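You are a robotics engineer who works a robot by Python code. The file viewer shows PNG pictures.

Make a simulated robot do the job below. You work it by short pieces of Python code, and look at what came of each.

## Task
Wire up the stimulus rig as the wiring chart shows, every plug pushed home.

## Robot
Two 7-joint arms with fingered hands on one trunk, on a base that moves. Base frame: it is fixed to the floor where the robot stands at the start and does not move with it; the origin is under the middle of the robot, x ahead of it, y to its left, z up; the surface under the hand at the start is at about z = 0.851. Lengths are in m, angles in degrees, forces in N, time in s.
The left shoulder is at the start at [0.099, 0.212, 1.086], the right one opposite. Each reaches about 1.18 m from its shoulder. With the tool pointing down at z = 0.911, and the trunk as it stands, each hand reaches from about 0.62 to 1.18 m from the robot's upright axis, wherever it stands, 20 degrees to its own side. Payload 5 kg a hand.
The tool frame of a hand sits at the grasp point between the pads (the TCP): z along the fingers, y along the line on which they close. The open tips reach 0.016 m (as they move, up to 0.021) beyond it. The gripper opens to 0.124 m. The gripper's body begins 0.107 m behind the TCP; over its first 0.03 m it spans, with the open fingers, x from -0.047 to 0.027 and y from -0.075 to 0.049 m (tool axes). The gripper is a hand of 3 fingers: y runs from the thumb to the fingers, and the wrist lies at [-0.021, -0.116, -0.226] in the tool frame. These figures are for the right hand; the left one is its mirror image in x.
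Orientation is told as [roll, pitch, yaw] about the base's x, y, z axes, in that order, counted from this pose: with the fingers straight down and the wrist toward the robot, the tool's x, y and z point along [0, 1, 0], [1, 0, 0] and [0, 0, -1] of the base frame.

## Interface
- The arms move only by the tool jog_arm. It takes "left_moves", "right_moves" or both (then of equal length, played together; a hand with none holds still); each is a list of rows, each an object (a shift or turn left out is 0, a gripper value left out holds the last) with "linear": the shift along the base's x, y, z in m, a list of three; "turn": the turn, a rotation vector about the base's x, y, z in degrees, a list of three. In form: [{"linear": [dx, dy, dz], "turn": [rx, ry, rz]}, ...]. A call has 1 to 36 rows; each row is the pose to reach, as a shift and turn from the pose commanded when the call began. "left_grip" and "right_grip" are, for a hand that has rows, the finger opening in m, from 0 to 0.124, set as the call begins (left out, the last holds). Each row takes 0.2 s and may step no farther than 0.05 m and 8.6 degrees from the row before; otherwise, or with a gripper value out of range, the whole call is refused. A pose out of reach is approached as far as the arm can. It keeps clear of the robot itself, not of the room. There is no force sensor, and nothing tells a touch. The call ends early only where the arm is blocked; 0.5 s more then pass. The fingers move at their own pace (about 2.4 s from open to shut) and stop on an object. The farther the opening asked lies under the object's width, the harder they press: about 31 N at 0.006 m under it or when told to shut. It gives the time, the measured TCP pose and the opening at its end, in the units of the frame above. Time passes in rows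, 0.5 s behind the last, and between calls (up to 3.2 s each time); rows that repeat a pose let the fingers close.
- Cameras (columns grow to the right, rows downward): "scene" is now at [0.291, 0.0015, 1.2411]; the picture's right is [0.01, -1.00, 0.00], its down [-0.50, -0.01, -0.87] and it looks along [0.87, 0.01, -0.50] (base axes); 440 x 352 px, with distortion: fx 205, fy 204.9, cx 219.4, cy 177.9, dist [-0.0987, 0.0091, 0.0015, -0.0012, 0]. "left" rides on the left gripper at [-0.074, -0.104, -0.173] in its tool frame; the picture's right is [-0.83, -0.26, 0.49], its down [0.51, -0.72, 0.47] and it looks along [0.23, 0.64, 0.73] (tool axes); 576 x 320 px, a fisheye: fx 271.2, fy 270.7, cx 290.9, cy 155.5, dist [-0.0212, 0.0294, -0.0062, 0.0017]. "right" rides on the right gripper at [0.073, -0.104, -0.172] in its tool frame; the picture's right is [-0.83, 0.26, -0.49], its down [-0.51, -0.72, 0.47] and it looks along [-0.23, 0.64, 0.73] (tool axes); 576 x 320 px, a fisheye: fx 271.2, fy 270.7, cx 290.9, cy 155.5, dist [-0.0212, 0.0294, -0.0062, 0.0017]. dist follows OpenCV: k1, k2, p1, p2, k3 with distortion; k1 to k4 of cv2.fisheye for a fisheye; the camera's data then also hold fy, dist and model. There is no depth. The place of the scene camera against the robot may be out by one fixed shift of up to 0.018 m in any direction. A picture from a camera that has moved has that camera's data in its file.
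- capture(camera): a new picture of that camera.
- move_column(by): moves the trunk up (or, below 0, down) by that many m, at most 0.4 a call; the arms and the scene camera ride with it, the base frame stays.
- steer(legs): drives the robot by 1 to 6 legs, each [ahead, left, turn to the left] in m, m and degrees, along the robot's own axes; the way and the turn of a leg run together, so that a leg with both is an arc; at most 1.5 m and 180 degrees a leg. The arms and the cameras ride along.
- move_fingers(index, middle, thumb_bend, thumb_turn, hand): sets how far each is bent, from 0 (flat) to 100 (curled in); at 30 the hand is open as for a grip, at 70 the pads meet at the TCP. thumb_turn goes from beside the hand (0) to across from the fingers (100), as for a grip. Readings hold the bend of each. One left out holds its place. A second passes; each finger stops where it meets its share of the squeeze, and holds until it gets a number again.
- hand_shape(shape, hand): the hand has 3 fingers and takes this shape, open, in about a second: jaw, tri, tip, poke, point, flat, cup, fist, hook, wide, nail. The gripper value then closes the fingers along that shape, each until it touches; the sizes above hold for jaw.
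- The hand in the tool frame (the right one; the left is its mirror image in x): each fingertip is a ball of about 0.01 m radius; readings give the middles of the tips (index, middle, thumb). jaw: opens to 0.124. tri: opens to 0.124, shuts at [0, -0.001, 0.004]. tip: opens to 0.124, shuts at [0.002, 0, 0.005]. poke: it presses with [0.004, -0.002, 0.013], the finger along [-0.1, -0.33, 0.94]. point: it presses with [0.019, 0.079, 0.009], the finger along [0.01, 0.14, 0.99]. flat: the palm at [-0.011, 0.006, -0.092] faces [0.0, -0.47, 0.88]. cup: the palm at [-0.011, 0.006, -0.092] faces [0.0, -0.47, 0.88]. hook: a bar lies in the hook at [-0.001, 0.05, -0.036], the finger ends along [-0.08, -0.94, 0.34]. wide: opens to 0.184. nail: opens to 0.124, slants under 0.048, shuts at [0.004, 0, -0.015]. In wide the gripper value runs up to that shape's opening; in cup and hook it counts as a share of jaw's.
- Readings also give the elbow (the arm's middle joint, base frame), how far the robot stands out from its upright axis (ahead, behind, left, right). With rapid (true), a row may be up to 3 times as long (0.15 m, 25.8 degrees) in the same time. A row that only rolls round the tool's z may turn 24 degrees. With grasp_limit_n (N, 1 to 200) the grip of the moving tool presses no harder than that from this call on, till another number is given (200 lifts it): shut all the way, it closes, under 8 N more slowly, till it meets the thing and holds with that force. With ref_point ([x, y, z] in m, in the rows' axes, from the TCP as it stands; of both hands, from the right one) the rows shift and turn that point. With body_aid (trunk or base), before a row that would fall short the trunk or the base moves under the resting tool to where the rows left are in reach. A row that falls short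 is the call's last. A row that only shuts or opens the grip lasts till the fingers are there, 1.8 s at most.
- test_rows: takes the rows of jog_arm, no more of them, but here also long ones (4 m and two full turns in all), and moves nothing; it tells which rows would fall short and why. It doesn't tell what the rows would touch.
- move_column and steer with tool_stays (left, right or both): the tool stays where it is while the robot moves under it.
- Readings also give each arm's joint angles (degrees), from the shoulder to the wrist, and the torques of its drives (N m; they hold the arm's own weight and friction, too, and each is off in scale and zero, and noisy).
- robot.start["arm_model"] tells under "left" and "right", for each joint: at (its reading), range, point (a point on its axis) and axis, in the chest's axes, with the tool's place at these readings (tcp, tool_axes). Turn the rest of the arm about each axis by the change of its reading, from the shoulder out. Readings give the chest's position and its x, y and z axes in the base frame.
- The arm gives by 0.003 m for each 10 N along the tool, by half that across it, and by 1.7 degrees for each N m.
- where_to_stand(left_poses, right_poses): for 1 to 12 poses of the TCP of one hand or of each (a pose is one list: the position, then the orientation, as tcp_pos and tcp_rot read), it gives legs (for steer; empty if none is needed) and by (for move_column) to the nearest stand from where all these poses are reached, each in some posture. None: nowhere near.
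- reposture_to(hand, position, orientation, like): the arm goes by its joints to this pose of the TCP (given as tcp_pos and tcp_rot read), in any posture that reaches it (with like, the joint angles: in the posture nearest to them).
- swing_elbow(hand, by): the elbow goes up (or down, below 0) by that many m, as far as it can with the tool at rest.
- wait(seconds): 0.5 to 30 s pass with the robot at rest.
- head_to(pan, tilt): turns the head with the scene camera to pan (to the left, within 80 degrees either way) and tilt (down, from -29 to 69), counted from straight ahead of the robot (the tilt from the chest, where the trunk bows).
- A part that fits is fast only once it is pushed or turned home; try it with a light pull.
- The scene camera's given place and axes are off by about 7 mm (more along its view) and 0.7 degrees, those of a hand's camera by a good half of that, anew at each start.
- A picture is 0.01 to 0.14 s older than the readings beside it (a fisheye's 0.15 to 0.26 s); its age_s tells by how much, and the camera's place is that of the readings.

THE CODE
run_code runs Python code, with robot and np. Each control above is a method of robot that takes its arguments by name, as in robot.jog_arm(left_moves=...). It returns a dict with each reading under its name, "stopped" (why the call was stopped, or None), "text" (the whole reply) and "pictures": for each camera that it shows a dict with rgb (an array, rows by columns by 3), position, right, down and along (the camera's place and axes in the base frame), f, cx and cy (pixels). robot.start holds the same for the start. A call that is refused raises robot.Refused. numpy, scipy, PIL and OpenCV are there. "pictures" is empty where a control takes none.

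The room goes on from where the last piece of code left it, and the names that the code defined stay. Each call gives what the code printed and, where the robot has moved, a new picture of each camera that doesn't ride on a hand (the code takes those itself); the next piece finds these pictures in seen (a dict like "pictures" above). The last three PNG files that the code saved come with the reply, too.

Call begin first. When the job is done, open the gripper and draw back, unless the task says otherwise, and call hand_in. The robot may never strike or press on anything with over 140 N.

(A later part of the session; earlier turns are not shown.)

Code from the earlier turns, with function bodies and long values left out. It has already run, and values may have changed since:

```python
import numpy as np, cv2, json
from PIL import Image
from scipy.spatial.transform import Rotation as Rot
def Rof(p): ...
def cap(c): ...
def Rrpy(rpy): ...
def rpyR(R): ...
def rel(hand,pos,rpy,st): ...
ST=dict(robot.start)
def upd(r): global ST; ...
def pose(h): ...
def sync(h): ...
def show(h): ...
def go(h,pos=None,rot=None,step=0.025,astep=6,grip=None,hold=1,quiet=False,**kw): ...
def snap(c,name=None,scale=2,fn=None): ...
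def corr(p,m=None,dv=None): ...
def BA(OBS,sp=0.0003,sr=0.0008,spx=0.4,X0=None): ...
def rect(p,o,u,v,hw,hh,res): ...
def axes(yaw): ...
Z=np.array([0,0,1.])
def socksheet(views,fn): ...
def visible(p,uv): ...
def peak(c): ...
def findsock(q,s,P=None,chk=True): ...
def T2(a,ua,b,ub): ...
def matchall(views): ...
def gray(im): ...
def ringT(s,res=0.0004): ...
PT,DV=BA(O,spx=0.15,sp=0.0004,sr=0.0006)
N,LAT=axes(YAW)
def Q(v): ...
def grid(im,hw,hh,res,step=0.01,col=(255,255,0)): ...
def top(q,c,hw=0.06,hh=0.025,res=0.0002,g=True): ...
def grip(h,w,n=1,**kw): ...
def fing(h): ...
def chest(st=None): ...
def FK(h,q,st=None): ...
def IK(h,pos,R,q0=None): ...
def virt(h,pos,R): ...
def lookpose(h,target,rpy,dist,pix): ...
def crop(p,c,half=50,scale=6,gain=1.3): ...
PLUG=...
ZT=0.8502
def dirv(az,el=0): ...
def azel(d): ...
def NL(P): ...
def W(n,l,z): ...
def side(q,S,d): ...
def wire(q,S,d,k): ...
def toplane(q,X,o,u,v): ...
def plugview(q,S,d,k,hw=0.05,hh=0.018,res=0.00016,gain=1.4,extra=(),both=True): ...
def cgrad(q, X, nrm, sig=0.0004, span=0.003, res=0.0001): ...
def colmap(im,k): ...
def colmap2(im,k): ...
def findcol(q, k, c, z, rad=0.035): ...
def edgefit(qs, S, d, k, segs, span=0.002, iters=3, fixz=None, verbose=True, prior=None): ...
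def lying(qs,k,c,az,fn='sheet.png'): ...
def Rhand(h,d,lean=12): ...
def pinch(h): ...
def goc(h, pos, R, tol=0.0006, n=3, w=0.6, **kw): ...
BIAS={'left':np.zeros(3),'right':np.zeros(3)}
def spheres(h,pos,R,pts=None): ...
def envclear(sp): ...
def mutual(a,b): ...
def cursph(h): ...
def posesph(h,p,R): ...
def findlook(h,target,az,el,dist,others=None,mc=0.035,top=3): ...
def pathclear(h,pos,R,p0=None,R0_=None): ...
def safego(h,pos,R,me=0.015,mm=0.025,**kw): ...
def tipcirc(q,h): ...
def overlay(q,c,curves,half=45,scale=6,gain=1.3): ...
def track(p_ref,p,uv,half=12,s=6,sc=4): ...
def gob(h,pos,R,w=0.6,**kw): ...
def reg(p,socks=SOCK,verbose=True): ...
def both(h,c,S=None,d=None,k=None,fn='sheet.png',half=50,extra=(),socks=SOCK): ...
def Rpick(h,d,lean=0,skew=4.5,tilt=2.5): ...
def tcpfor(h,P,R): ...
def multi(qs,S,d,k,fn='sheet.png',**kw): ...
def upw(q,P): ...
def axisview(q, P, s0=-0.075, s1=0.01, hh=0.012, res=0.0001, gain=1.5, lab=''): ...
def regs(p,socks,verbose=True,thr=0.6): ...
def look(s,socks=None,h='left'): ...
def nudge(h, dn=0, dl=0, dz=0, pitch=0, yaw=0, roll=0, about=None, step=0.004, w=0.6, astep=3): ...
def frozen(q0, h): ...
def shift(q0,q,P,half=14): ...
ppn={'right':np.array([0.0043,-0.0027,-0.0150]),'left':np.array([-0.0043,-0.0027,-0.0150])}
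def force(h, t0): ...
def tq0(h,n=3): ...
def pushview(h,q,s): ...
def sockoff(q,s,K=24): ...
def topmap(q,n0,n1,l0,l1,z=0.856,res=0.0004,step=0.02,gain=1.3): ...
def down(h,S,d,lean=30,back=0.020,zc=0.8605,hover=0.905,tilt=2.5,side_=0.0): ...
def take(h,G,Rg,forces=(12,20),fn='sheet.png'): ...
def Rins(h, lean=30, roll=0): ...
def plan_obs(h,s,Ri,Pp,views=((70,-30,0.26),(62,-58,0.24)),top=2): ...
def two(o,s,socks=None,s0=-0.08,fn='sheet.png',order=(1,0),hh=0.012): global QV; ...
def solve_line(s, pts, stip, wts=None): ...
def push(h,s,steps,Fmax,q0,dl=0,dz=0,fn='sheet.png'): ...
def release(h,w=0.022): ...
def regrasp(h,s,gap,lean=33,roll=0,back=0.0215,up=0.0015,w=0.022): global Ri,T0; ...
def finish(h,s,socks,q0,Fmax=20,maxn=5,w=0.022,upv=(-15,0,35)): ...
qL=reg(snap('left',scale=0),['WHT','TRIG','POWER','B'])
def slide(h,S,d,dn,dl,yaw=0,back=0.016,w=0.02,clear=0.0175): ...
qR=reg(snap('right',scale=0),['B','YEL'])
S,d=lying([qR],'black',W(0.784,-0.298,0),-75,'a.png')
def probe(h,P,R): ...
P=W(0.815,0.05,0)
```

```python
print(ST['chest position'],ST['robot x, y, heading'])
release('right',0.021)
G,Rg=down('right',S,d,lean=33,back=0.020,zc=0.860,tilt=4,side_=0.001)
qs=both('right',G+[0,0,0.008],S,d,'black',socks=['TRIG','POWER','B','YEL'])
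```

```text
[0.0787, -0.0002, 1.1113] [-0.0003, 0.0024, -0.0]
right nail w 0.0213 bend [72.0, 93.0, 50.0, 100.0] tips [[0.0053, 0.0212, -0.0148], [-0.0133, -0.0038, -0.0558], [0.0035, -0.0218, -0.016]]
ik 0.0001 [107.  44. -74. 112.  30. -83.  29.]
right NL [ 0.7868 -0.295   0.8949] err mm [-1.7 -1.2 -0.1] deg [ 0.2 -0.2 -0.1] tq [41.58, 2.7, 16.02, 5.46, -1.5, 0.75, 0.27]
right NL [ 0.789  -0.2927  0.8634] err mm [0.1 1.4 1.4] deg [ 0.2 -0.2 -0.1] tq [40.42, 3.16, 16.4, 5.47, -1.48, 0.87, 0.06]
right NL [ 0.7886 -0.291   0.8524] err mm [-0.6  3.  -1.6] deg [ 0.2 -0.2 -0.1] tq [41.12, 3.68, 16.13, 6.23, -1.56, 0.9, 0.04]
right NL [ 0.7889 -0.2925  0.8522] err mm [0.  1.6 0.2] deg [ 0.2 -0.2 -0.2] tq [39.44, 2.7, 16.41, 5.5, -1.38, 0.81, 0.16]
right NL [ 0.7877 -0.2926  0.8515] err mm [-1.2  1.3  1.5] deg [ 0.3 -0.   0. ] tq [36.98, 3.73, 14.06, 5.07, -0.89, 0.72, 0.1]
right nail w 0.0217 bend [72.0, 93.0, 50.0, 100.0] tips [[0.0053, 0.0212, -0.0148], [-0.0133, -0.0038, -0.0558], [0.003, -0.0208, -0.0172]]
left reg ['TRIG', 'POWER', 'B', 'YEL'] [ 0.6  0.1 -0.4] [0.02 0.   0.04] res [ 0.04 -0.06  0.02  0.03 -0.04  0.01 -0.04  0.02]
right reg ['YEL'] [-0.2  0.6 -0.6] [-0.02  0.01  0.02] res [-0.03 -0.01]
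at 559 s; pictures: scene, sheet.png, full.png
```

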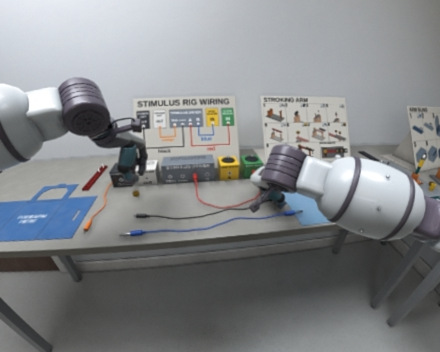

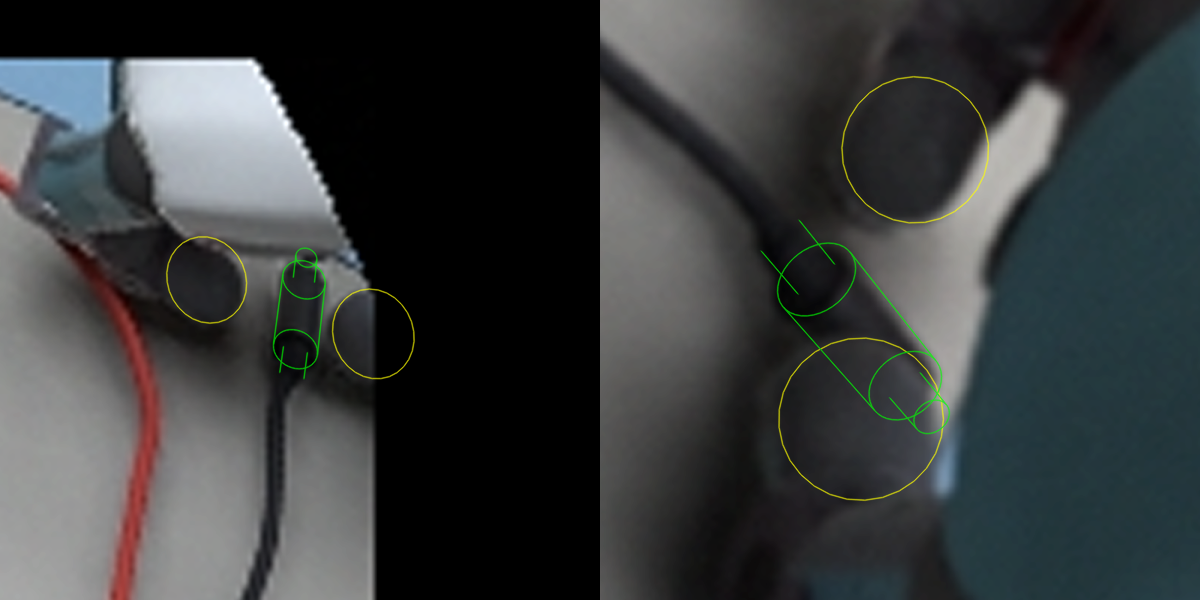

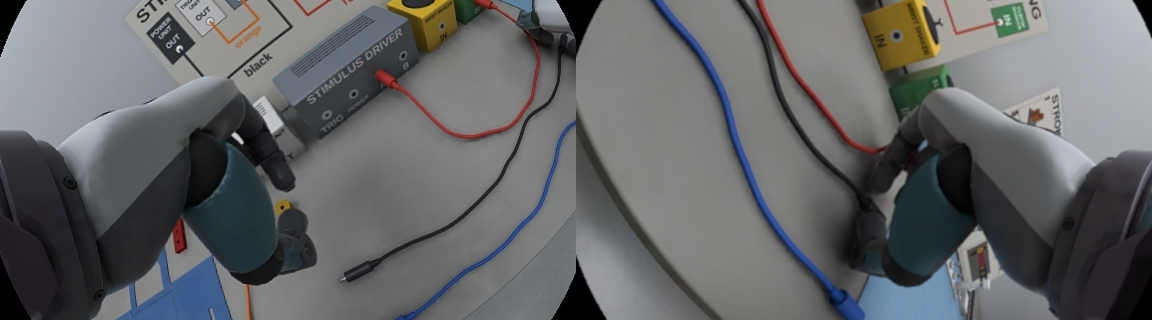

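```python
take('right',G,Rg,(9,),fn='a.png')
qs=both('right',G+[0,0,0.03],S+[0,0,0.0245],d,'black',socks=['TRIG','POWER','B','YEL'])
```

```text
right nail w 0.0054 bend [74.0, 99.0, 50.0, 100.0] tips [[0.0058, 0.0113, -0.0139], [-0.0128, -0.0028, -0.0675], [0.0029, -0.015, -0.0178]]
right NL [ 0.7886 -0.2944  0.8591] err mm [ 0.  -0.3  0.1] deg [ 0.2 -0.3 -0.1] tq [40.13, 3.55, 14.71, 6.62, -1.55, 0.85, 0.02]
right nail w 0.0024 bend [75.0, 97.0, 50.0, 100.0] tips [[0.0059, 0.0115, -0.0136], [-0.0133, -0.0038, -0.0648], [0.0026, -0.0154, -0.0158]]
right nail w 0.0019 bend [74.0, 98.0, 50.0, 100.0] tips [[0.0056, 0.011, -0.0129], [-0.0129, -0.003, -0.0656], [0.0029, -0.0139, -0.0159]]
right NL [ 0.7882 -0.2946  0.875 ] err mm [-0.4 -0.6 -1. ] deg [ 0.2 -0.3 -0.1] tq [41.06, 2.07, 14.75, 5.17, -1.43, 0.95, 0.0]
right nail w 0.0019 bend [74.0, 98.0, 50.0, 100.0] tips [[0.0056, 0.011, -0.0129], [-0.0129, -0.003, -0.0656], [0.0029, -0.0139, -0.0159]]
left reg ['TRIG', 'POWER', 'B', 'YEL'] [ 0.6  0.1 -0.4] [0.02 0.   0.04] res [ 0.03 -0.05  0.03  0.01 -0.04  0.03 -0.04  0.02]
right reg ['YEL'] [-0.1 -0.4 -0.5] [-0.01  0.01 -0.01] res [-0.01  0.02]
at 566 s; pictures: scene, a.png, sheet.png, full.png
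```

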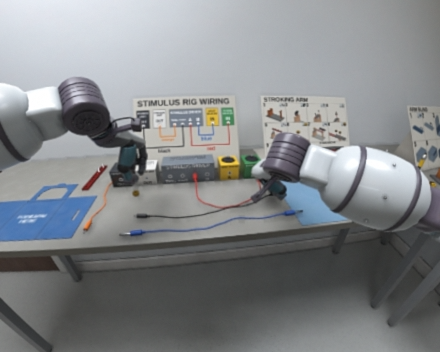

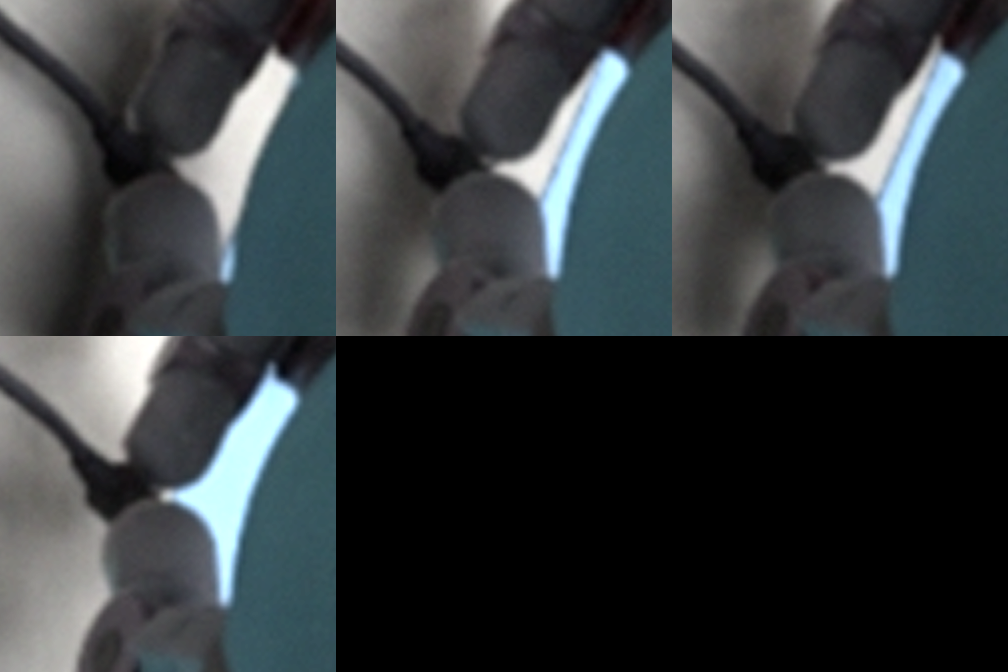

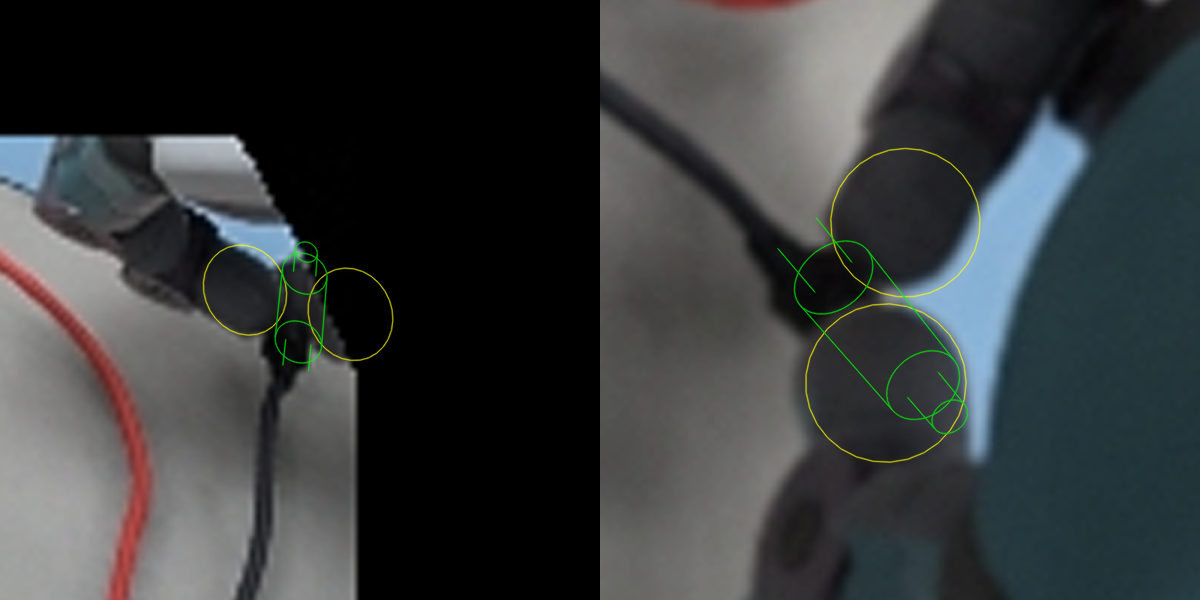

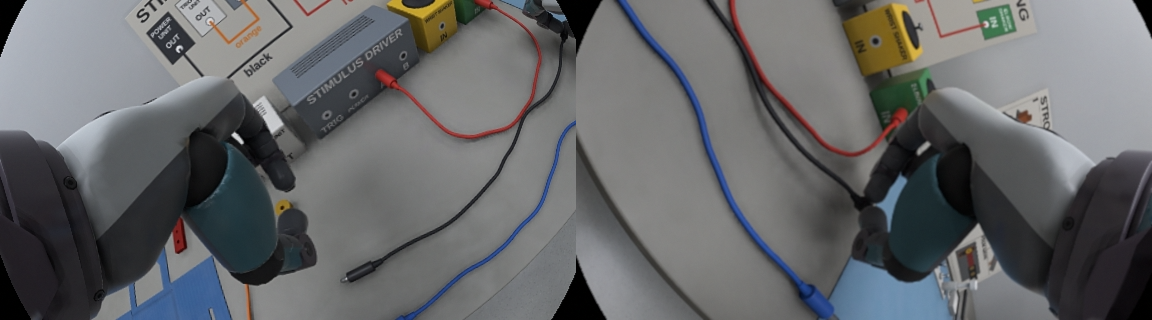

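```python
go('left',W(0.84,0.33,1.0),[0,-15,-10],quiet=True)
upd(robot.hand_shape(shape='tip',hand='left')); release('left',0.02)
def Rins(h,lean=30,roll=0,tilt=4):
    return Rot.from_rotvec(np.radians(roll)*N).as_matrix()@Rpick(h,N,lean,tilt=tilt)
Ri=Rins('right',33,-20); Pp=PT['POWER']-N*0.043+Z*0.006
print(IK('right',tcpfor('right',Pp,Ri),Ri)[:2])
R1=Rpick('right',dirv(-25),33,tilt=4)
gob('right',tcpfor('right',W(0.785,-0.27,0.915),Rg),Rg,step=0.012)
gob('right',tcpfor('right',W(0.81,-0.14,0.925),R1),R1,step=0.012,astep=4); fing('right')
def pair(fn='full.png',scale=1):
    qs=[corr(snap(x,scale=0)) for x in ('left','right')]
    im=Image.fromarray(np.hstack([q['rgb'] for q in qs])); im.resize((int(im.width*scale),int(im.height*scale)),Image.LANCZOS).save(fn); return qs
pair(scale=1.3)
```

```text
left tip w 0.0209 bend [63.0, 93.0, 63.0, 100.0] tips [[-0.0025, 0.019, 0.0047], [0.0129, -0.0042, -0.0568], [0.0, -0.0206, 0.0039]]
(array([119.563 ,  16.6987, -82.1217,  82.324 ,  71.8871, -61.0946, -44.7031]), np.float64(4.287856170118357e-05))
right NL [ 0.792  -0.2803  0.9039] err mm [ 0.4  0.  -1.1] deg [ 0.1 -0.2 -0.1] tq [40.76, 1.35, 14.8, 5.22, -1.66, 0.83, 0.07]
right NL [ 0.8201 -0.143   0.9154] err mm [-1.5  1.1  0.4] deg [ 0.2 -0.  -0.1] tq [44.12, 0.67, 15.56, 4.76, -1.04, 1.32, 0.08]
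right nail w 0.0 bend [76.0, 100.0, 53.0, 100.0] tips [[0.0067, 0.0065, -0.0155], [-0.0131, -0.0023, -0.071], [0.0029, -0.01, -0.0179]]
at 578 s; pictures: scene, full.png
```

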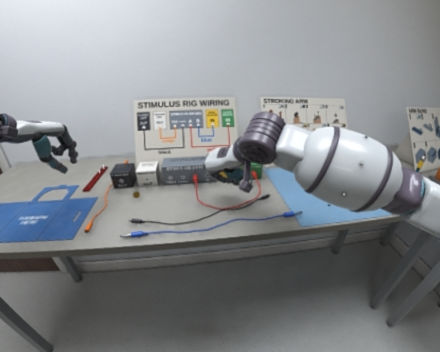

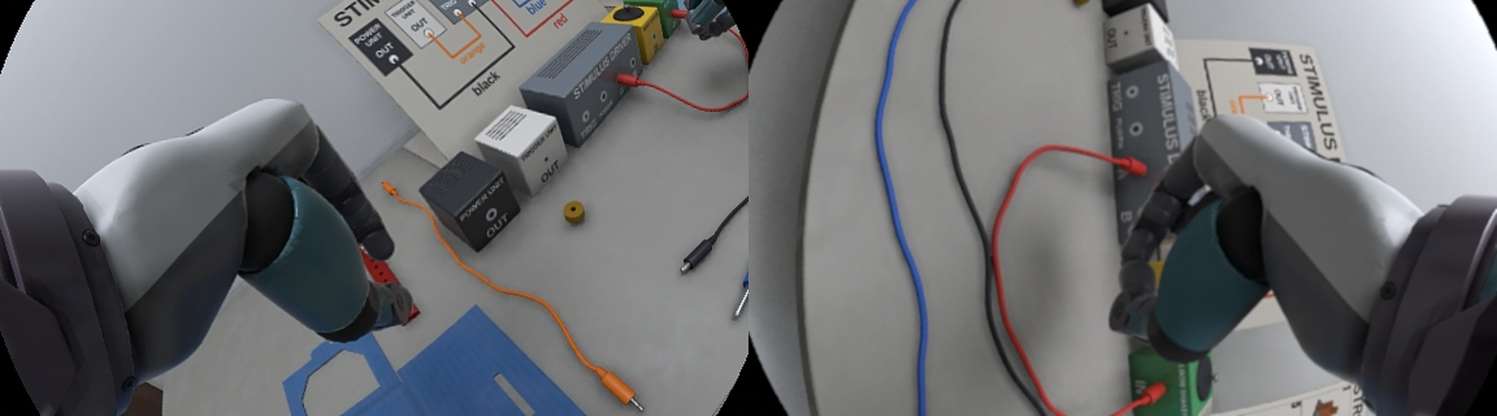

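```python
release('right',0.022)
go('right',W(0.78,-0.33,0.94),[0,0,10],quiet=True); upd(robot.wait(seconds=1))
qR=reg(snap('right',scale=0),['B','YEL'])
Image.fromarray(topmap(qR,0.63,0.94,-0.40,0.05)).save('sheet.png')
im,_=rect(Q('Lc4'),W(0.924,0.10,0.8802),-LAT,-Z,0.17,0.045,0.0003); Image.fromarray(grid(np.clip(im*1.5,0,255).astype(np.uint8),0.17,0.045,0.0003)).save('a.png')
def Rrev(h,d,roll=0,lean=0,skew=4.5,tilt=2.5):
    # plug points to the index (camera) side; roll about the plug axis
    d=dirv(azel(d)[0]); return Rot.from_rotvec(np.radians(roll)*d).as_matrix()@Rpick(h,-d,-lean,skew,tilt)
for s in ('POWER','TRIG','WHT','PWR'):
    for roll in (0,-10,-20):
        R=Rrev('left',N,roll); p=tcpfor('left',PT[s]-N*0.02,R); q,e,pts=IK('left',p,R,[125,45,-90,100,30,-100,120])
        print(s,roll,np.round(rpyR(R)),'err %.4f'%e,np.round(q),'wrist',NL(pts[5]),'elbow',NL(pts[3]))
        print('   ',robot.test_rows(left_moves=[rel('left',p,rpyR(R),ST)])['text'].split('\n')[0])
```

```text
right nail w 0.0205 bend [72.0, 93.0, 50.0, 100.0] tips [[0.0048, 0.02, -0.0138], [-0.0135, -0.0035, -0.0568], [0.0025, -0.0221, -0.0177]]
right reg ['B', 'YEL'] [0.1 0.5 0.5] [ 0.04 -0.01  0.  ] res [-0.   -0.03 -0.01 -0.  ]
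POWER 0 [ -0.  -2. 103.] err 0.0001 [ 131.   15. -105.   62.   80. -115.  145.] wrist [ 0.8882 -0.1239  1.0856] elbow [0.6035 0.2103 1.1453]
    every row is in reach
POWER -10 [  1.   7. 103.] err 0.0000 [ 126.   20.  -92.   65.   76. -114.  145.] wrist [ 0.8883 -0.0864  1.1039] elbow [0.6021 0.2518 1.1108]
    every row is in reach
POWER -20 [  2.  17. 103.] err 0.0000 [ 119.   23.  -77.   69.   71. -114.  144.] wrist [ 0.8882 -0.0462  1.1155] elbow [0.5957 0.2825 1.064 ]
    every row is in reach
TRIG 0 [ -0.  -2. 103.] err 0.0000 [ 131.   20. -104.   66.   78. -115.  145.] wrist [ 0.8883 -0.0799  1.0855] elbow [0.6005 0.2518 1.1442]
    every row is in reach
TRIG -10 [  1.   7. 103.] err 0.0001 [ 126.   24.  -92.   69.   75. -114.  144.] wrist [ 0.8882 -0.0423  1.1039] elbow [0.5959 0.2905 1.1102]
    every row is in reach
TRIG -20 [  2.  17. 103.] err 0.0000 [ 118.   28.  -77.   72.   70. -114.  142.] wrist [ 0.8883 -0.0022  1.1155] elbow [0.5873 0.3185 1.0617]
    every row is in reach
WHT 0 [ -0.  -2. 103.] err 0.0000 [ 131.   28. -102.   72.   74. -115.  142.] wrist [0.888  0.002  1.0854] elbow [0.587  0.3228 1.1381]
    every row is in reach
WHT -10 [  1.   7. 103.] err 0.0001 [ 124.   33.  -89.   74.   71. -115.  140.] wrist [0.888  0.0396 1.1038] elbow [0.5778 0.3559 1.0995]
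    every row is in reach
WHT -20 [  2.  17. 103.] err 0.0000 [ 117.   35.  -74.   76.   69. -115.  138.] wrist [0.888  0.0797 1.1154] elbow [0.5664 0.3783 1.0549]
    every row is in reach
PWR 0 [ -0.  -2. 103.] err 0.0000 [ 129.   37.  -99.   76.   69. -115.  137.] wrist [0.8884 0.0919 1.0853] elbow [0.5636 0.3902 1.1275]
    every row is in reach
PWR -10 [  1.   7. 103.] err 0.0000 [ 122.   40.  -85.   77.   67. -115.  134.] wrist [0.8884 0.1294 1.1037] elbow [0.5512 0.4162 1.0857]
    every row is in reach
PWR -20 [  2.  17. 103.] err 0.0000 [ 116.   43.  -74.   77.   68. -113.  132.] wrist [0.8884 0.1696 1.1153] elbow [0.5385 0.435  1.0567]
    every row is in reach
at 585 s; pictures: scene, sheet.png, a.png
```

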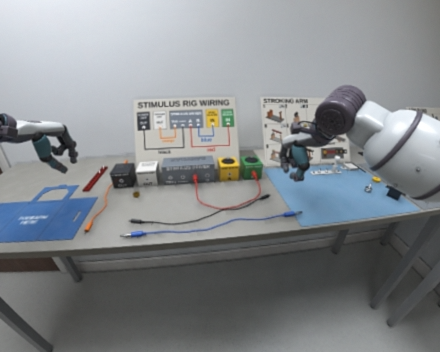

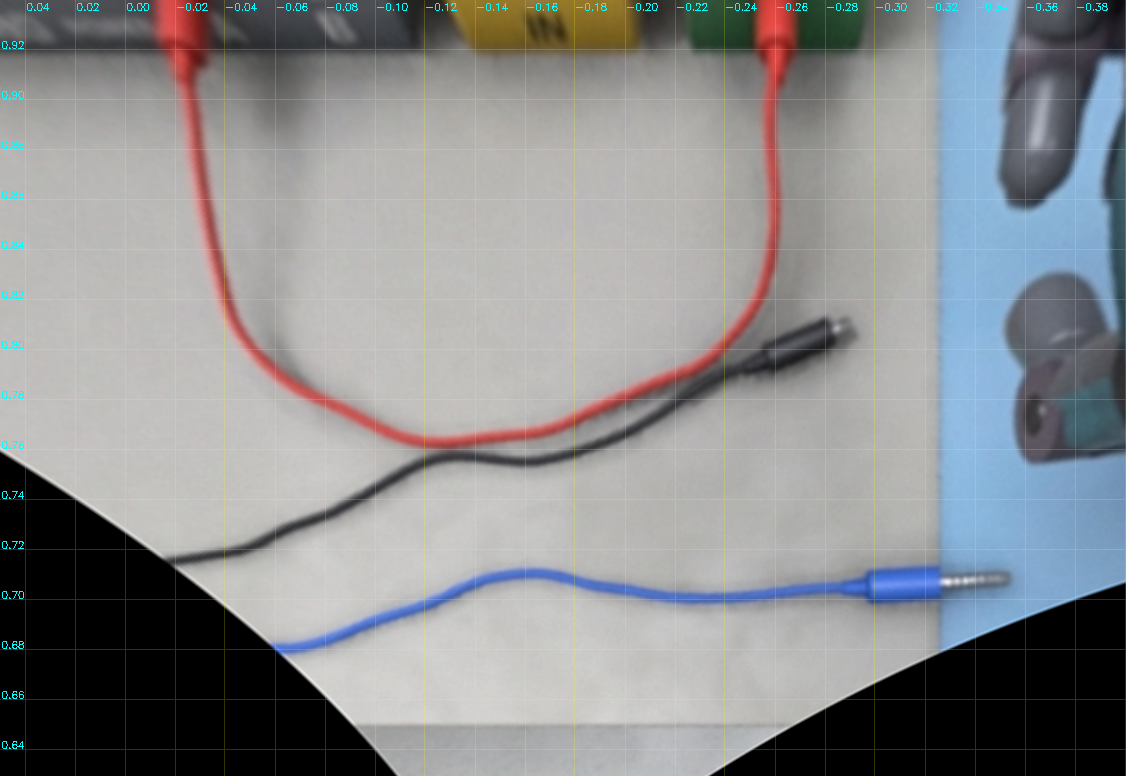

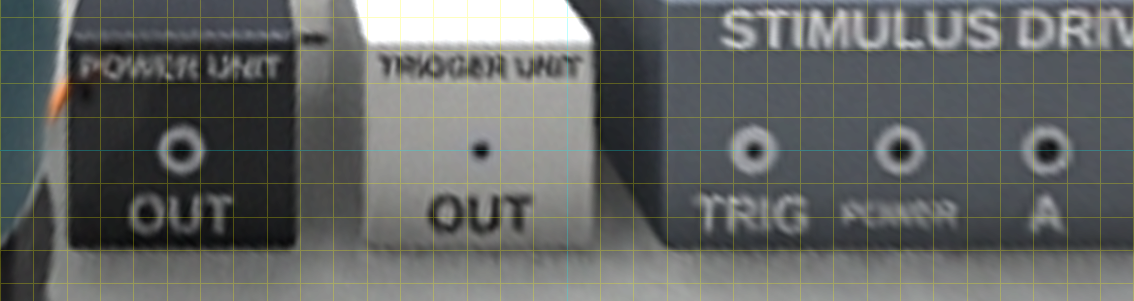

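```python
S,d=lying([qR],'black',W(0.802,-0.268,0),-60,'a.png')
slide('right',S,d,-29,-10,yaw=-22,back=0.010,w=0.017,clear=0.018)
go('right',W(0.79,-0.35,0.93),[0,0,10],quiet=True); upd(robot.wait(seconds=1))
qR=reg(snap('right',scale=0),['B','YEL'])
Image.fromarray(topmap(qR,0.63,0.94,-0.40,0.05)).save('sheet.png')
S,d=lying([qR],'black',W(0.775,-0.275,0),-80,'a.png')
```

```text
S [ 0.8366 -0.1464  0.8557] NL [ 0.8048 -0.2713  0.8557] az,el [-48.2  -0. ] [(-0.0065, np.float64(0.4)), (-0.014, np.float64(-0.5)), (-0.0215, np.float64(0.2)), ('end', 0, np.float64(-2.3)), ('end', -0.028, np.float64(-1.8))]
right tip w 0.0163 bend [63.0, 93.0, 65.0, 100.0] tips [[0.002, 0.018, 0.0051], [-0.0125, -0.0034, -0.056], [0.0001, -0.0198, 0.0035]]
right NL [ 0.7999 -0.261   0.9006] err mm [-0.3  1.5  0.6] deg [0.  0.  0.1] tq [42.89, 4.92, 14.73, 7.03, -0.14, 1.58, 0.09]
right NL [ 0.7978 -0.2618  0.8717] err mm [-2.3  0.4 -0.3] deg [0.  0.  0.1] tq [43.36, 6.93, 16.18, 6.21, -0.09, 1.41, 0.13]
right NL [ 0.7999 -0.2618  0.8693] err mm [-0.2  0.7  1.8] deg [ 0.2 -0.1  0.2] tq [41.34, 6.37, 14.19, 6.45, -0.04, 1.39, -0.05]
right tip w 0.0041 bend [67.0, 95.0, 68.0, 100.0] tips [[0.0032, 0.0104, 0.0039], [-0.012, -0.0039, -0.0596], [-0.0001, -0.0134, 0.003]]
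right NL [ 0.7726 -0.2714  0.8689] err NL mm [1.6 1.1 0.9] tq [37.69, 5.94, 13.36, 5.01, -0.54, 0.94, 0.0] w 0.0041
right tip w 0.0041 bend [67.0, 94.0, 68.0, 100.0] tips [[0.0028, 0.0114, 0.0058], [-0.013, -0.0037, -0.0593], [0.0001, -0.0131, 0.0031]]
right tip w 0.027 bend [60.0, 93.0, 61.0, 100.0] tips [[0.0011, 0.023, 0.0049], [-0.0126, -0.0036, -0.0571], [0.0003, -0.0238, 0.0033]]
right NL [ 0.7705 -0.2717  0.9021] err NL mm [-0.5  0.9 -0.9] tq [39.63, 5.86, 14.31, 5.47, -0.66, 1.27, 0.03] w 0.027
right reg ['B', 'YEL'] [0.  1.7 1.1] [ 0.06 -0.02  0.02] res [-0.02 -0.04 -0.01 -0.03]
S [ 0.8098 -0.1726  0.8557] NL [ 0.7744 -0.2931  0.8557] az,el [-71.5  -0. ] [(-0.0065, np.float64(0.0)), (-0.014, np.float64(0.0)), (-0.0215, np.float64(0.0)), ('end', 0, np.float64(-0.3)), ('end', -0.028, np.float64(-0.3))]
at 609 s; pictures: scene, sheet.png, a.png
```

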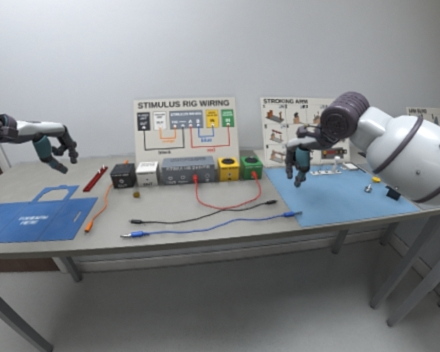

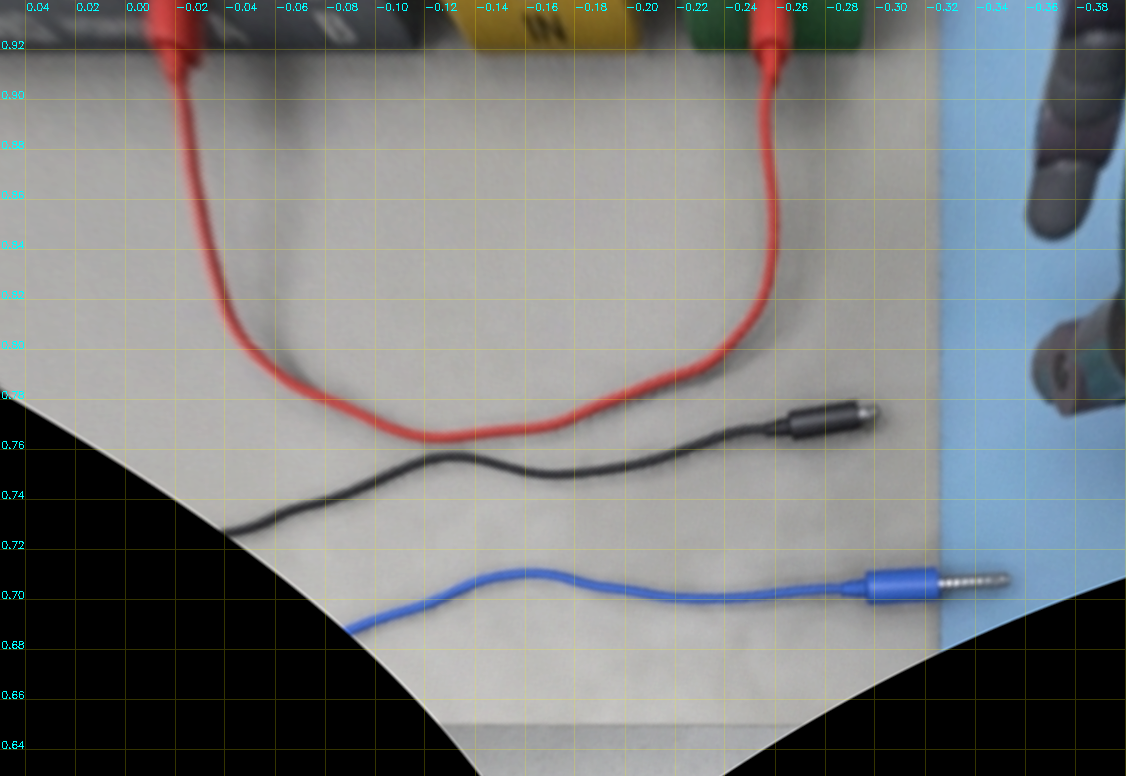

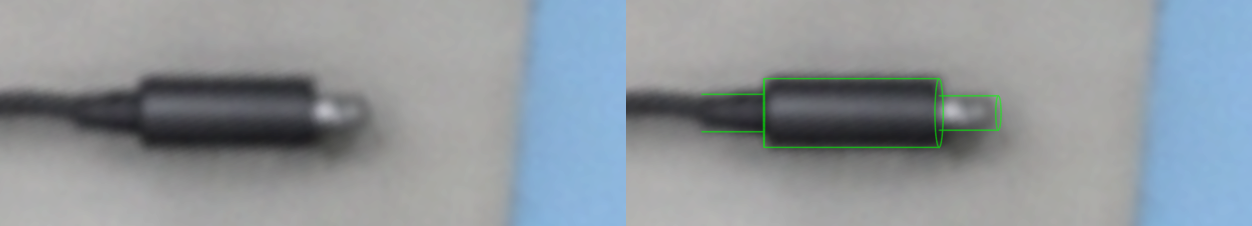

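```python
go('right',W(0.72,-0.58,1.05),[0,-5,0],quiet=True)
upd(robot.hand_shape(shape='nail',hand='left')); release('left',0.021)
Rg=Rrev('left',d); G=S-0.018*d
def chk(h,L):
    q=ST[h+'_joint angles']
    for p,R in L:
        q,e,pts=IK(h,p,R,q); print(NL(p),np.round(rpyR(R)),'err %.4f'%e,np.round(q),'elbow',pts[3])
    print(robot.test_rows(**{h+'_moves':[rel(h,p,rpyR(R),ST) for p,R in L]})['text'].split('\n')[0])
Ri=Rrev('left',N,-20)
chk('left',[(W(0.80,0.0,0.95),Rrpy([0,0,10])),(tcpfor('left',np.r_[G[:2],0.91],Rg),Rg),(tcpfor('left',np.r_[G[:2],0.859],Rg),Rg),(tcpfor('left',np.r_[G[:2],0.91],Rg),Rg),(tcpfor('left',W(0.81,-0.14,0.92),Rg),Rrev('left',dirv(-35),-10)),(tcpfor('left',W(0.85,0,0.91),Ri),Ri),(tcpfor('left',W(0.905,0,0.884),Ri),Ri)])
```

```text
left nail w 0.0215 bend [72.0, 93.0, 50.0, 100.0] tips [[-0.0057, 0.0209, -0.0136], [0.0129, -0.0042, -0.0568], [-0.0034, -0.0226, -0.0166]]
[0.8  0.   0.95] [ 0.  0. 10.] err 0.0000 [132.  43. -89. 110.  60. -85.  77.] elbow [0.4661 0.5124 1.1455]
[ 0.7735 -0.2704  0.8951] [ 0. -2. 23.] err 0.0000 [128.   9. -92.  89.  54. -97. 102.] elbow [0.5723 0.2495 1.1273]
[ 0.7735 -0.2704  0.8441] [ 0. -2. 23.] err 0.0000 [125.   9. -95.  89.  52. -95. 103.] elbow [0.573  0.2483 1.1004]
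[ 0.7735 -0.2704  0.8951] [ 0. -2. 23.] err 0.0000 [128.   9. -92.  89.  55. -97. 102.] elbow [0.5723 0.2494 1.1274]
[ 0.8122 -0.135   0.9051] [ 1.  7. 60.] err 0.0000 [ 126.   17.  -86.   84.   65. -112.  121.] elbow [0.5624 0.3179 1.1103]
[ 0.8455 -0.0023  0.895 ] [  2.  17. 103.] err 0.0000 [ 124.   28.  -83.   80.   80. -115.  153.] elbow [0.5337 0.4052 1.0982]
[ 0.9005 -0.0023  0.869 ] [  2.  17. 103.] err 0.0000 [ 123.   24.  -85.   69.   77. -111.  145.] elbow [0.5465 0.3726 1.0923]
every row is in reach
at 616 s; pictures: scene
```

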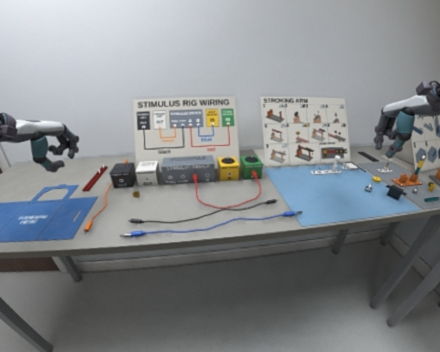

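```python
safego('left',W(0.80,0.0,0.96),[0,0,10],quiet=True)
gob('left',tcpfor('left',np.r_[G[:2],0.915],Rg),Rg,w=1.0)
qL=reg(snap('left',scale=0),['YEL'])
S2,d2=lying([qL],'black',S-0.014*d,-71,'a.png')
def downrev(h,S,d,back=0.018,zc=0.8588,side_=0.001):
    Rg=Rrev(h,d); G=S-back*d+side_*Rg[:,1]
    gob(h,tcpfor(h,np.r_[G[:2],0.885],Rg),Rg,step=0.012)
    gob(h,tcpfor(h,np.r_[G[:2],0.868],Rg),Rg,step=0.006); t0=tq0(h,1)
    for z in (0.862,0.860,zc): gob(h,tcpfor(h,np.r_[G[:2],z],Rg),Rg,step=0.004); print('   F',force(h,t0))
    fing(h); return G,Rg
if np.linalg.norm(S2-S)<0.004:
    S=(S+S2)/2; G,Rg=downrev('left',S,d2)
    qs=both('left',G+[0,0,0.008],S,d,'black',socks=['YEL'])
```

```text
left NL [ 0.7722 -0.2692  0.9012] err mm [-1.5  1.   1.1] deg [-0.1 -0.1 -0.1] tq [41.52, 0.99, 16.8, -1.07, -1.01, -0.14, 0.08]
left no sockets seen
S [ 0.805  -0.1513  0.8557] NL [ 0.7729 -0.2713  0.8557] az,el [-29.8   0. ] [(-0.0065, np.float64(1.2)), (-0.014, np.float64(1.7)), (-0.0215, np.float64(1.0)), ('end', 0, np.float64(-1.5)), ('end', -0.028, np.float64(-1.4))]
at 624 s; pictures: scene, a.png
```

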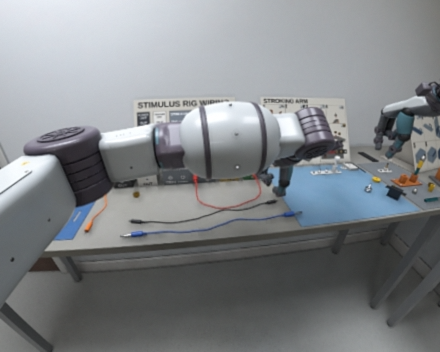

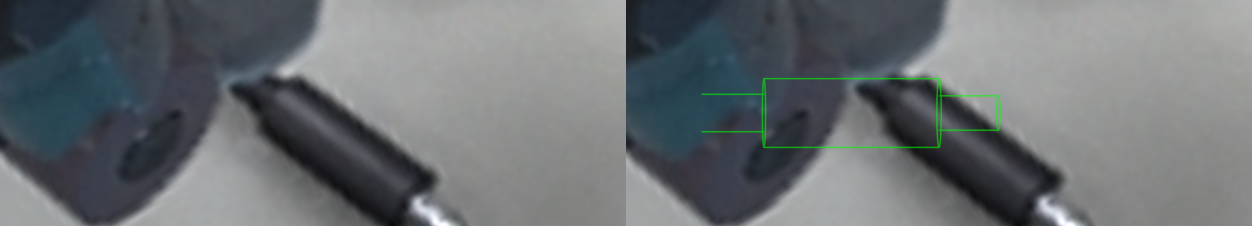

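```python
def refit(qs,k,S,d,fn='a.png'):
    m=PLUG[k]; sg=[(-0.010,-0.003,m['R'],'c'),(-0.017,-0.011,m['R'],'c'),(-0.025,-0.018,m['R'],'c'),('end',0,m['R'],1),('end',-m['L'],m['R'],-1)]
    S,d=edgefit(qs,S,d,k,[sg]*len(qs),fixz=ZT+m['R']); multi(qs,S,d,k,fn); return S,d
S2,d2=refit([qL],'black',S,d)
if np.linalg.norm(S2-S)<0.004:
    S=(S+S2)/2; G,Rg=downrev('left',S,d)
    qs=both('left',G+[0,0,0.008],S,d,'black',socks=['YEL'])
```

```text
S [ 0.8098 -0.1735  0.8557] NL [ 0.7742 -0.294   0.8557] az,el [-72.1   0. ] [(-0.0065, np.float64(-0.1)), (-0.014, np.float64(0.0)), (-0.0215, np.float64(0.1)), ('end', 0, np.float64(-0.3)), ('end', -0.028, np.float64(-0.4))]
left NL [ 0.7752 -0.2705  0.8695] err mm [ 0.8  0.2 -0.6] deg [-0.1 -0.1 -0.1] tq [41.56, 1.13, 16.7, -0.68, -1.03, -0.16, 0.08]
left NL [ 0.7749 -0.271   0.8529] err mm [ 0.6 -0.4 -0.2] deg [-0.1 -0.1 -0.1] tq [41.6, 1.01, 16.83, -0.54, -1.04, -0.19, 0.07]
left NL [ 0.7738 -0.2705  0.8479] err mm [-0.6  0.   0.8] deg [-0.1 -0.1 -0.1] tq [41.4, 0.79, 16.72, -0.72, -1.03, -0.22, 0.05]
   F [0.  0.1 0.1]
left NL [ 0.7745 -0.2713  0.8463] err mm [ 0.2 -0.7  1.2] deg [-0.1 -0.1 -0.1] tq [41.4, 0.26, 16.73, -0.38, -1.04, -0.17, 0.07]
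   F [-0.2 -0.2  0.4]
left NL [ 0.774  -0.2701  0.846 ] err mm [-0.5  0.4  2.1] deg [-0.1 -0.1 -0.1] tq [40.88, 1.02, 16.37, -0.42, -0.93, -0.23, 0.08]
   F [-0.1  0.1 -0.5]
left nail w 0.0215 bend [72.0, 93.0, 50.0, 100.0] tips [[-0.0057, 0.0209, -0.0136], [0.0129, -0.0042, -0.0568], [-0.0035, -0.0206, -0.017]]
left no sockets seen
right reg ['YEL'] [-0.2  0.5  0.3] [ 0.05 -0.    0.04] res [-0.04 -0.03]
at 631 s; pictures: scene, a.png, sheet.png, full.png
```

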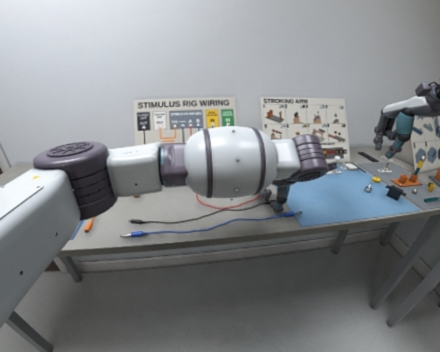

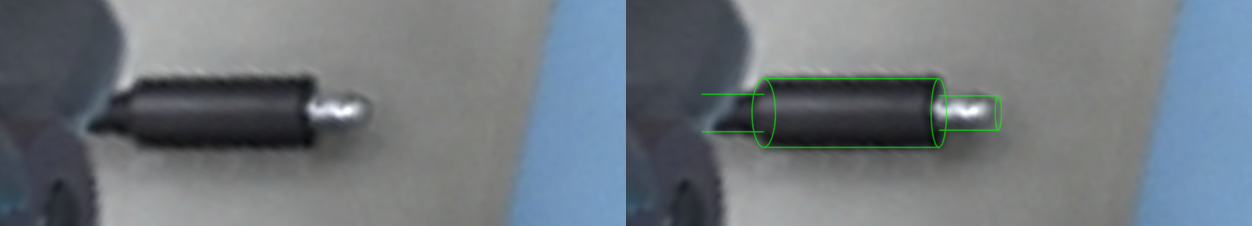

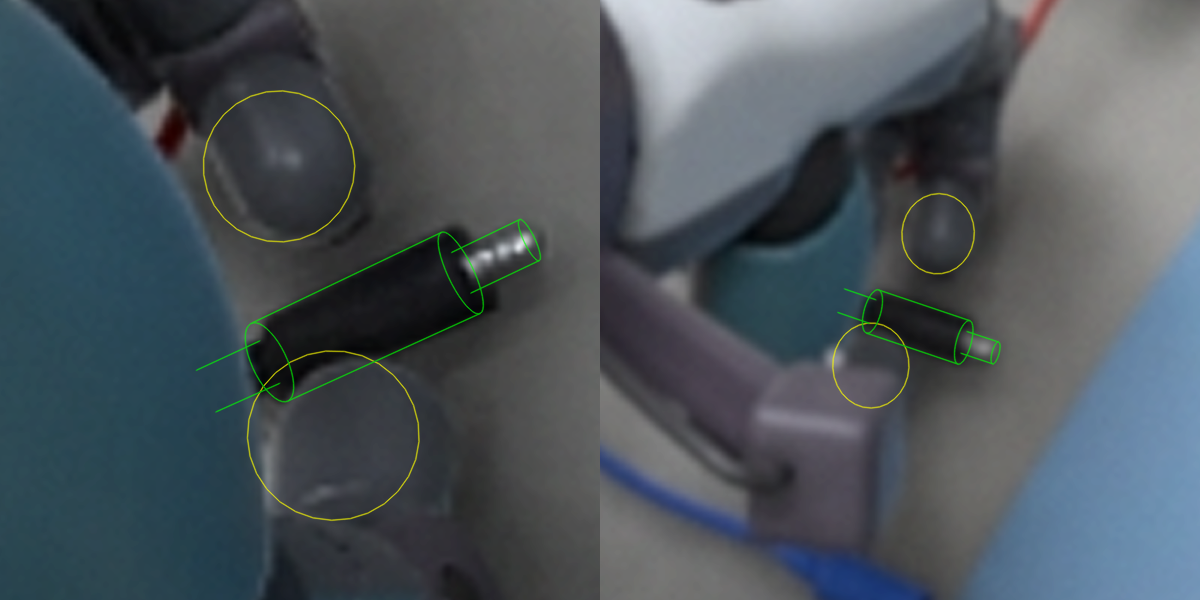

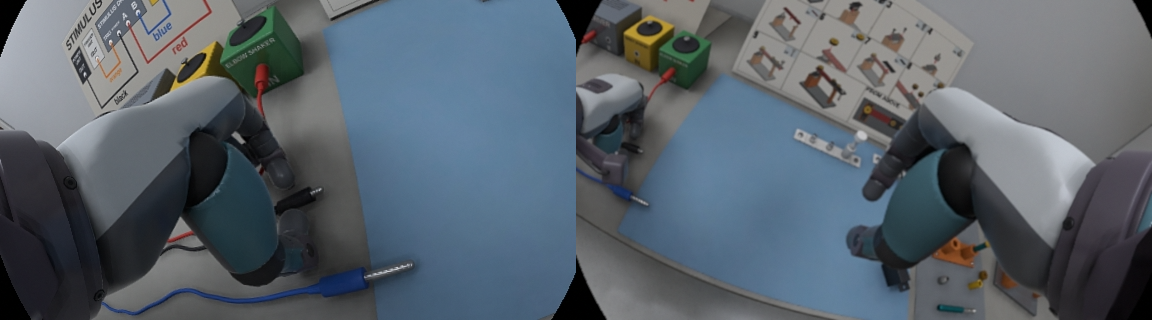

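```python
t0=np.array([41.5,0.8,16.75,-0.55,-1.04,-0.19,0.07])
gob('left',tcpfor('left',np.r_[G[:2],0.8576],Rg),Rg,step=0.004); print(force('left',t0))
take('left',G,Rg,(9,),fn='a.png')
```

```text
left NL [ 0.775  -0.271   0.8455] err mm [ 0.7 -0.4  2.8] deg [-0.   0.1 -0.1] tq [38.64, 1.22, 14.84, -0.87, -0.73, -0.25, 0.01]
[ 0.7  0.3 -3.8]
left nail w 0.0064 bend [75.0, 99.0, 50.0, 100.0] tips [[-0.0055, 0.0121, -0.0147], [0.0139, -0.0046, -0.0676], [-0.0033, -0.0149, -0.0164]]
left NL [ 0.7747 -0.2706  0.8545] err mm [0.3 0.  0.4] deg [ 0.1 -0.1  0. ] tq [41.56, 0.38, 16.76, -0.4, -1.04, -0.17, 0.08]
left nail w 0.0055 bend [75.0, 99.0, 50.0, 100.0] tips [[-0.0055, 0.0121, -0.0147], [0.0137, -0.0041, -0.0682], [-0.0033, -0.0149, -0.0164]]
left nail w 0.0048 bend [75.0, 100.0, 50.0, 100.0] tips [[-0.0061, 0.0109, -0.0139], [0.0131, -0.003, -0.0707], [-0.0033, -0.0149, -0.0164]]
left NL [ 0.7738 -0.2695  0.8719] err mm [-0.7  1.   0.8] deg [ 0.1 -0.1  0. ] tq [41.27, 0.4, 16.86, -0.62, -1.05, -0.14, 0.06]
left nail w 0.0048 bend [75.0, 100.0, 50.0, 100.0] tips [[-0.0061, 0.0109, -0.0139], [0.0131, -0.003, -0.0707], [-0.0033, -0.0149, -0.0164]]
at 639 s; pictures: scene, a.png
```

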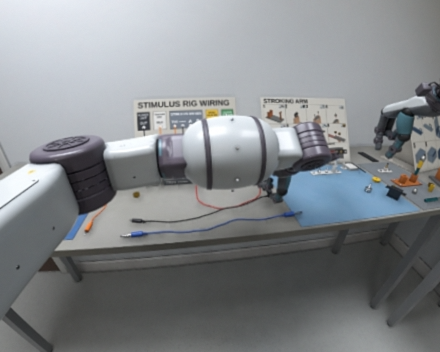

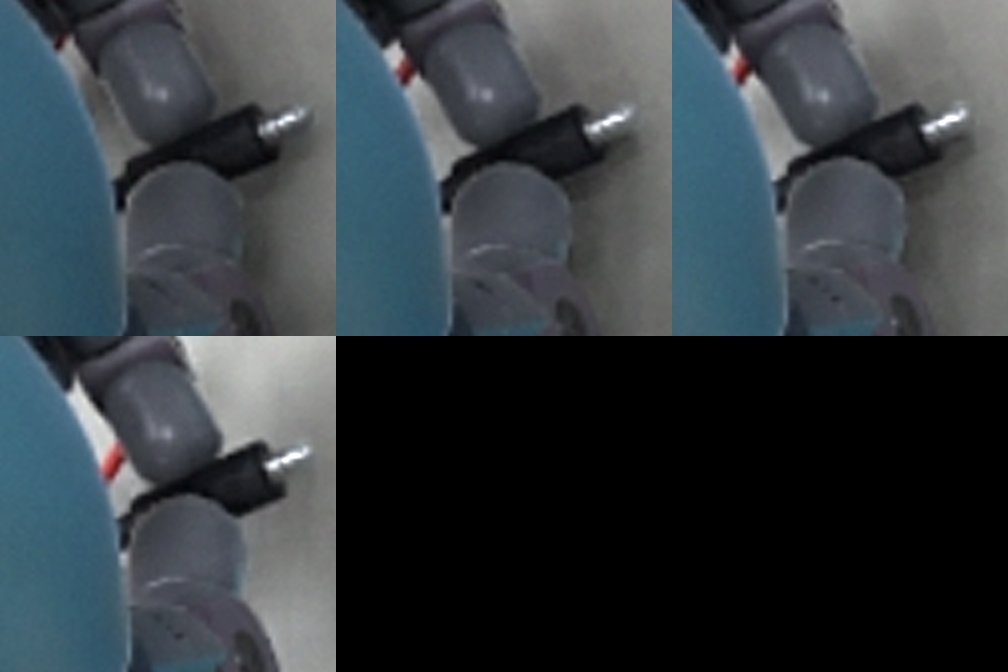

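```python
def inhand(h):
    q=corr(snap(h,scale=0)); p,R=pose(h); return np.ascontiguousarray(crop(q,p+R@ppn[h],42,4,1.7))
def carry(h,L,wmin=0.003,fn='a.png'):
    ims=[]
    for P,R in L:
        gob(h,tcpfor(h,P,R),R,step=0.012,astep=4); print('   w',ST[h+'_grip_width'],ST[h+'_joint angles']); ims.append(inhand(h))
        if ST[h+'_grip_width']<wmin: print('WIDTH LOW'); break
    while len(ims)%3: ims.append(ims[0]*0)
    Image.fromarray(np.vstack([np.hstack(ims[i:i+3]) for i in range(0,len(ims),3)])).save(fn)
carry('left',[(W(0.775,-0.25,0.905),Rg),(W(0.80,-0.15,0.91),Rrev('left',dirv(-45),-5)),(W(0.82,-0.06,0.91),Rrev('left',dirv(-15),-12))])
pair(scale=1.3)
```

```text
left NL [ 0.7785 -0.2473  0.8901] err mm [ 1.7 -2.1 -0. ] deg [ 0.1 -0.1  0. ] tq [41.78, 0.62, 16.94, -1.11, -1.04, -0.14, 0.08]
   w 0.0048 [123.8, 11.6, -87.7, 91.7, 49.6, -99.8, 98.7]
left NL [ 0.7994 -0.1459  0.8935] err mm [ 0.8 -0.5 -1.4] deg [ 0.1 -0.1 -0. ] tq [42.14, 1.24, 16.6, -2.89, -0.85, -0.54, 0.04]
   w 0.0048 [129.7, 17.2, -94.1, 90.0, 64.7, -105.5, 118.7]
left NL [ 0.8178 -0.0585  0.8955] err mm [2.  0.1 0.7] deg [-0.   0.2  0.2] tq [43.27, 0.7, 15.99, -3.09, -0.5, -0.75, 0.01]
   w 0.0048 [131.4, 23.0, -95.5, 85.4, 79.0, -109.4, 138.7]
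at 647 s; pictures: scene, a.png, full.png
```

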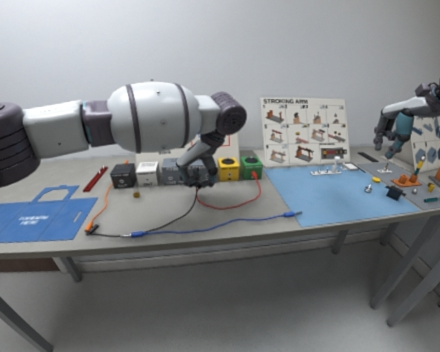

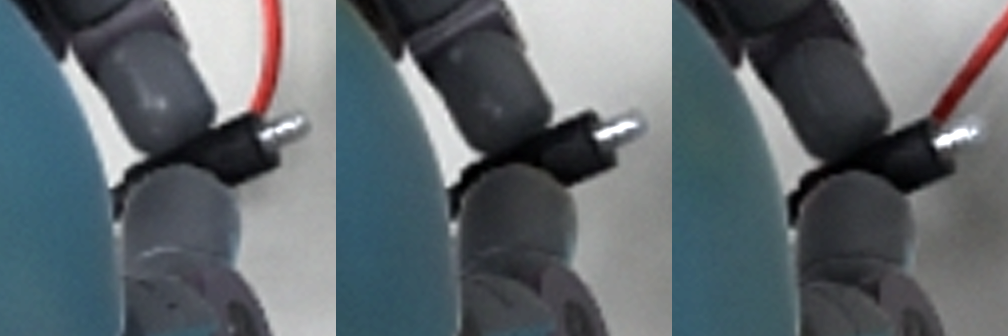

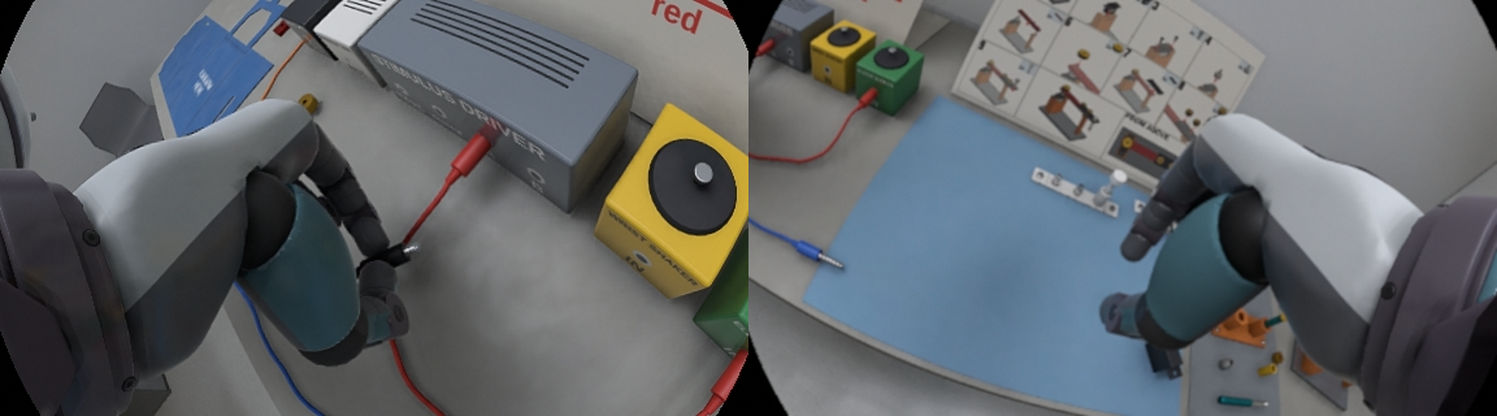

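```python
def scenezoom(fn='sheet.png',box=(40,140,330,260),s=4):
    p=cap('scene'); Image.fromarray(p['rgb']).crop(box).resize(((box[2]-box[0])*s,(box[3]-box[1])*s),Image.LANCZOS).save(fn)
scenezoom()
```

```text
at 647 s; pictures: sheet.png
```

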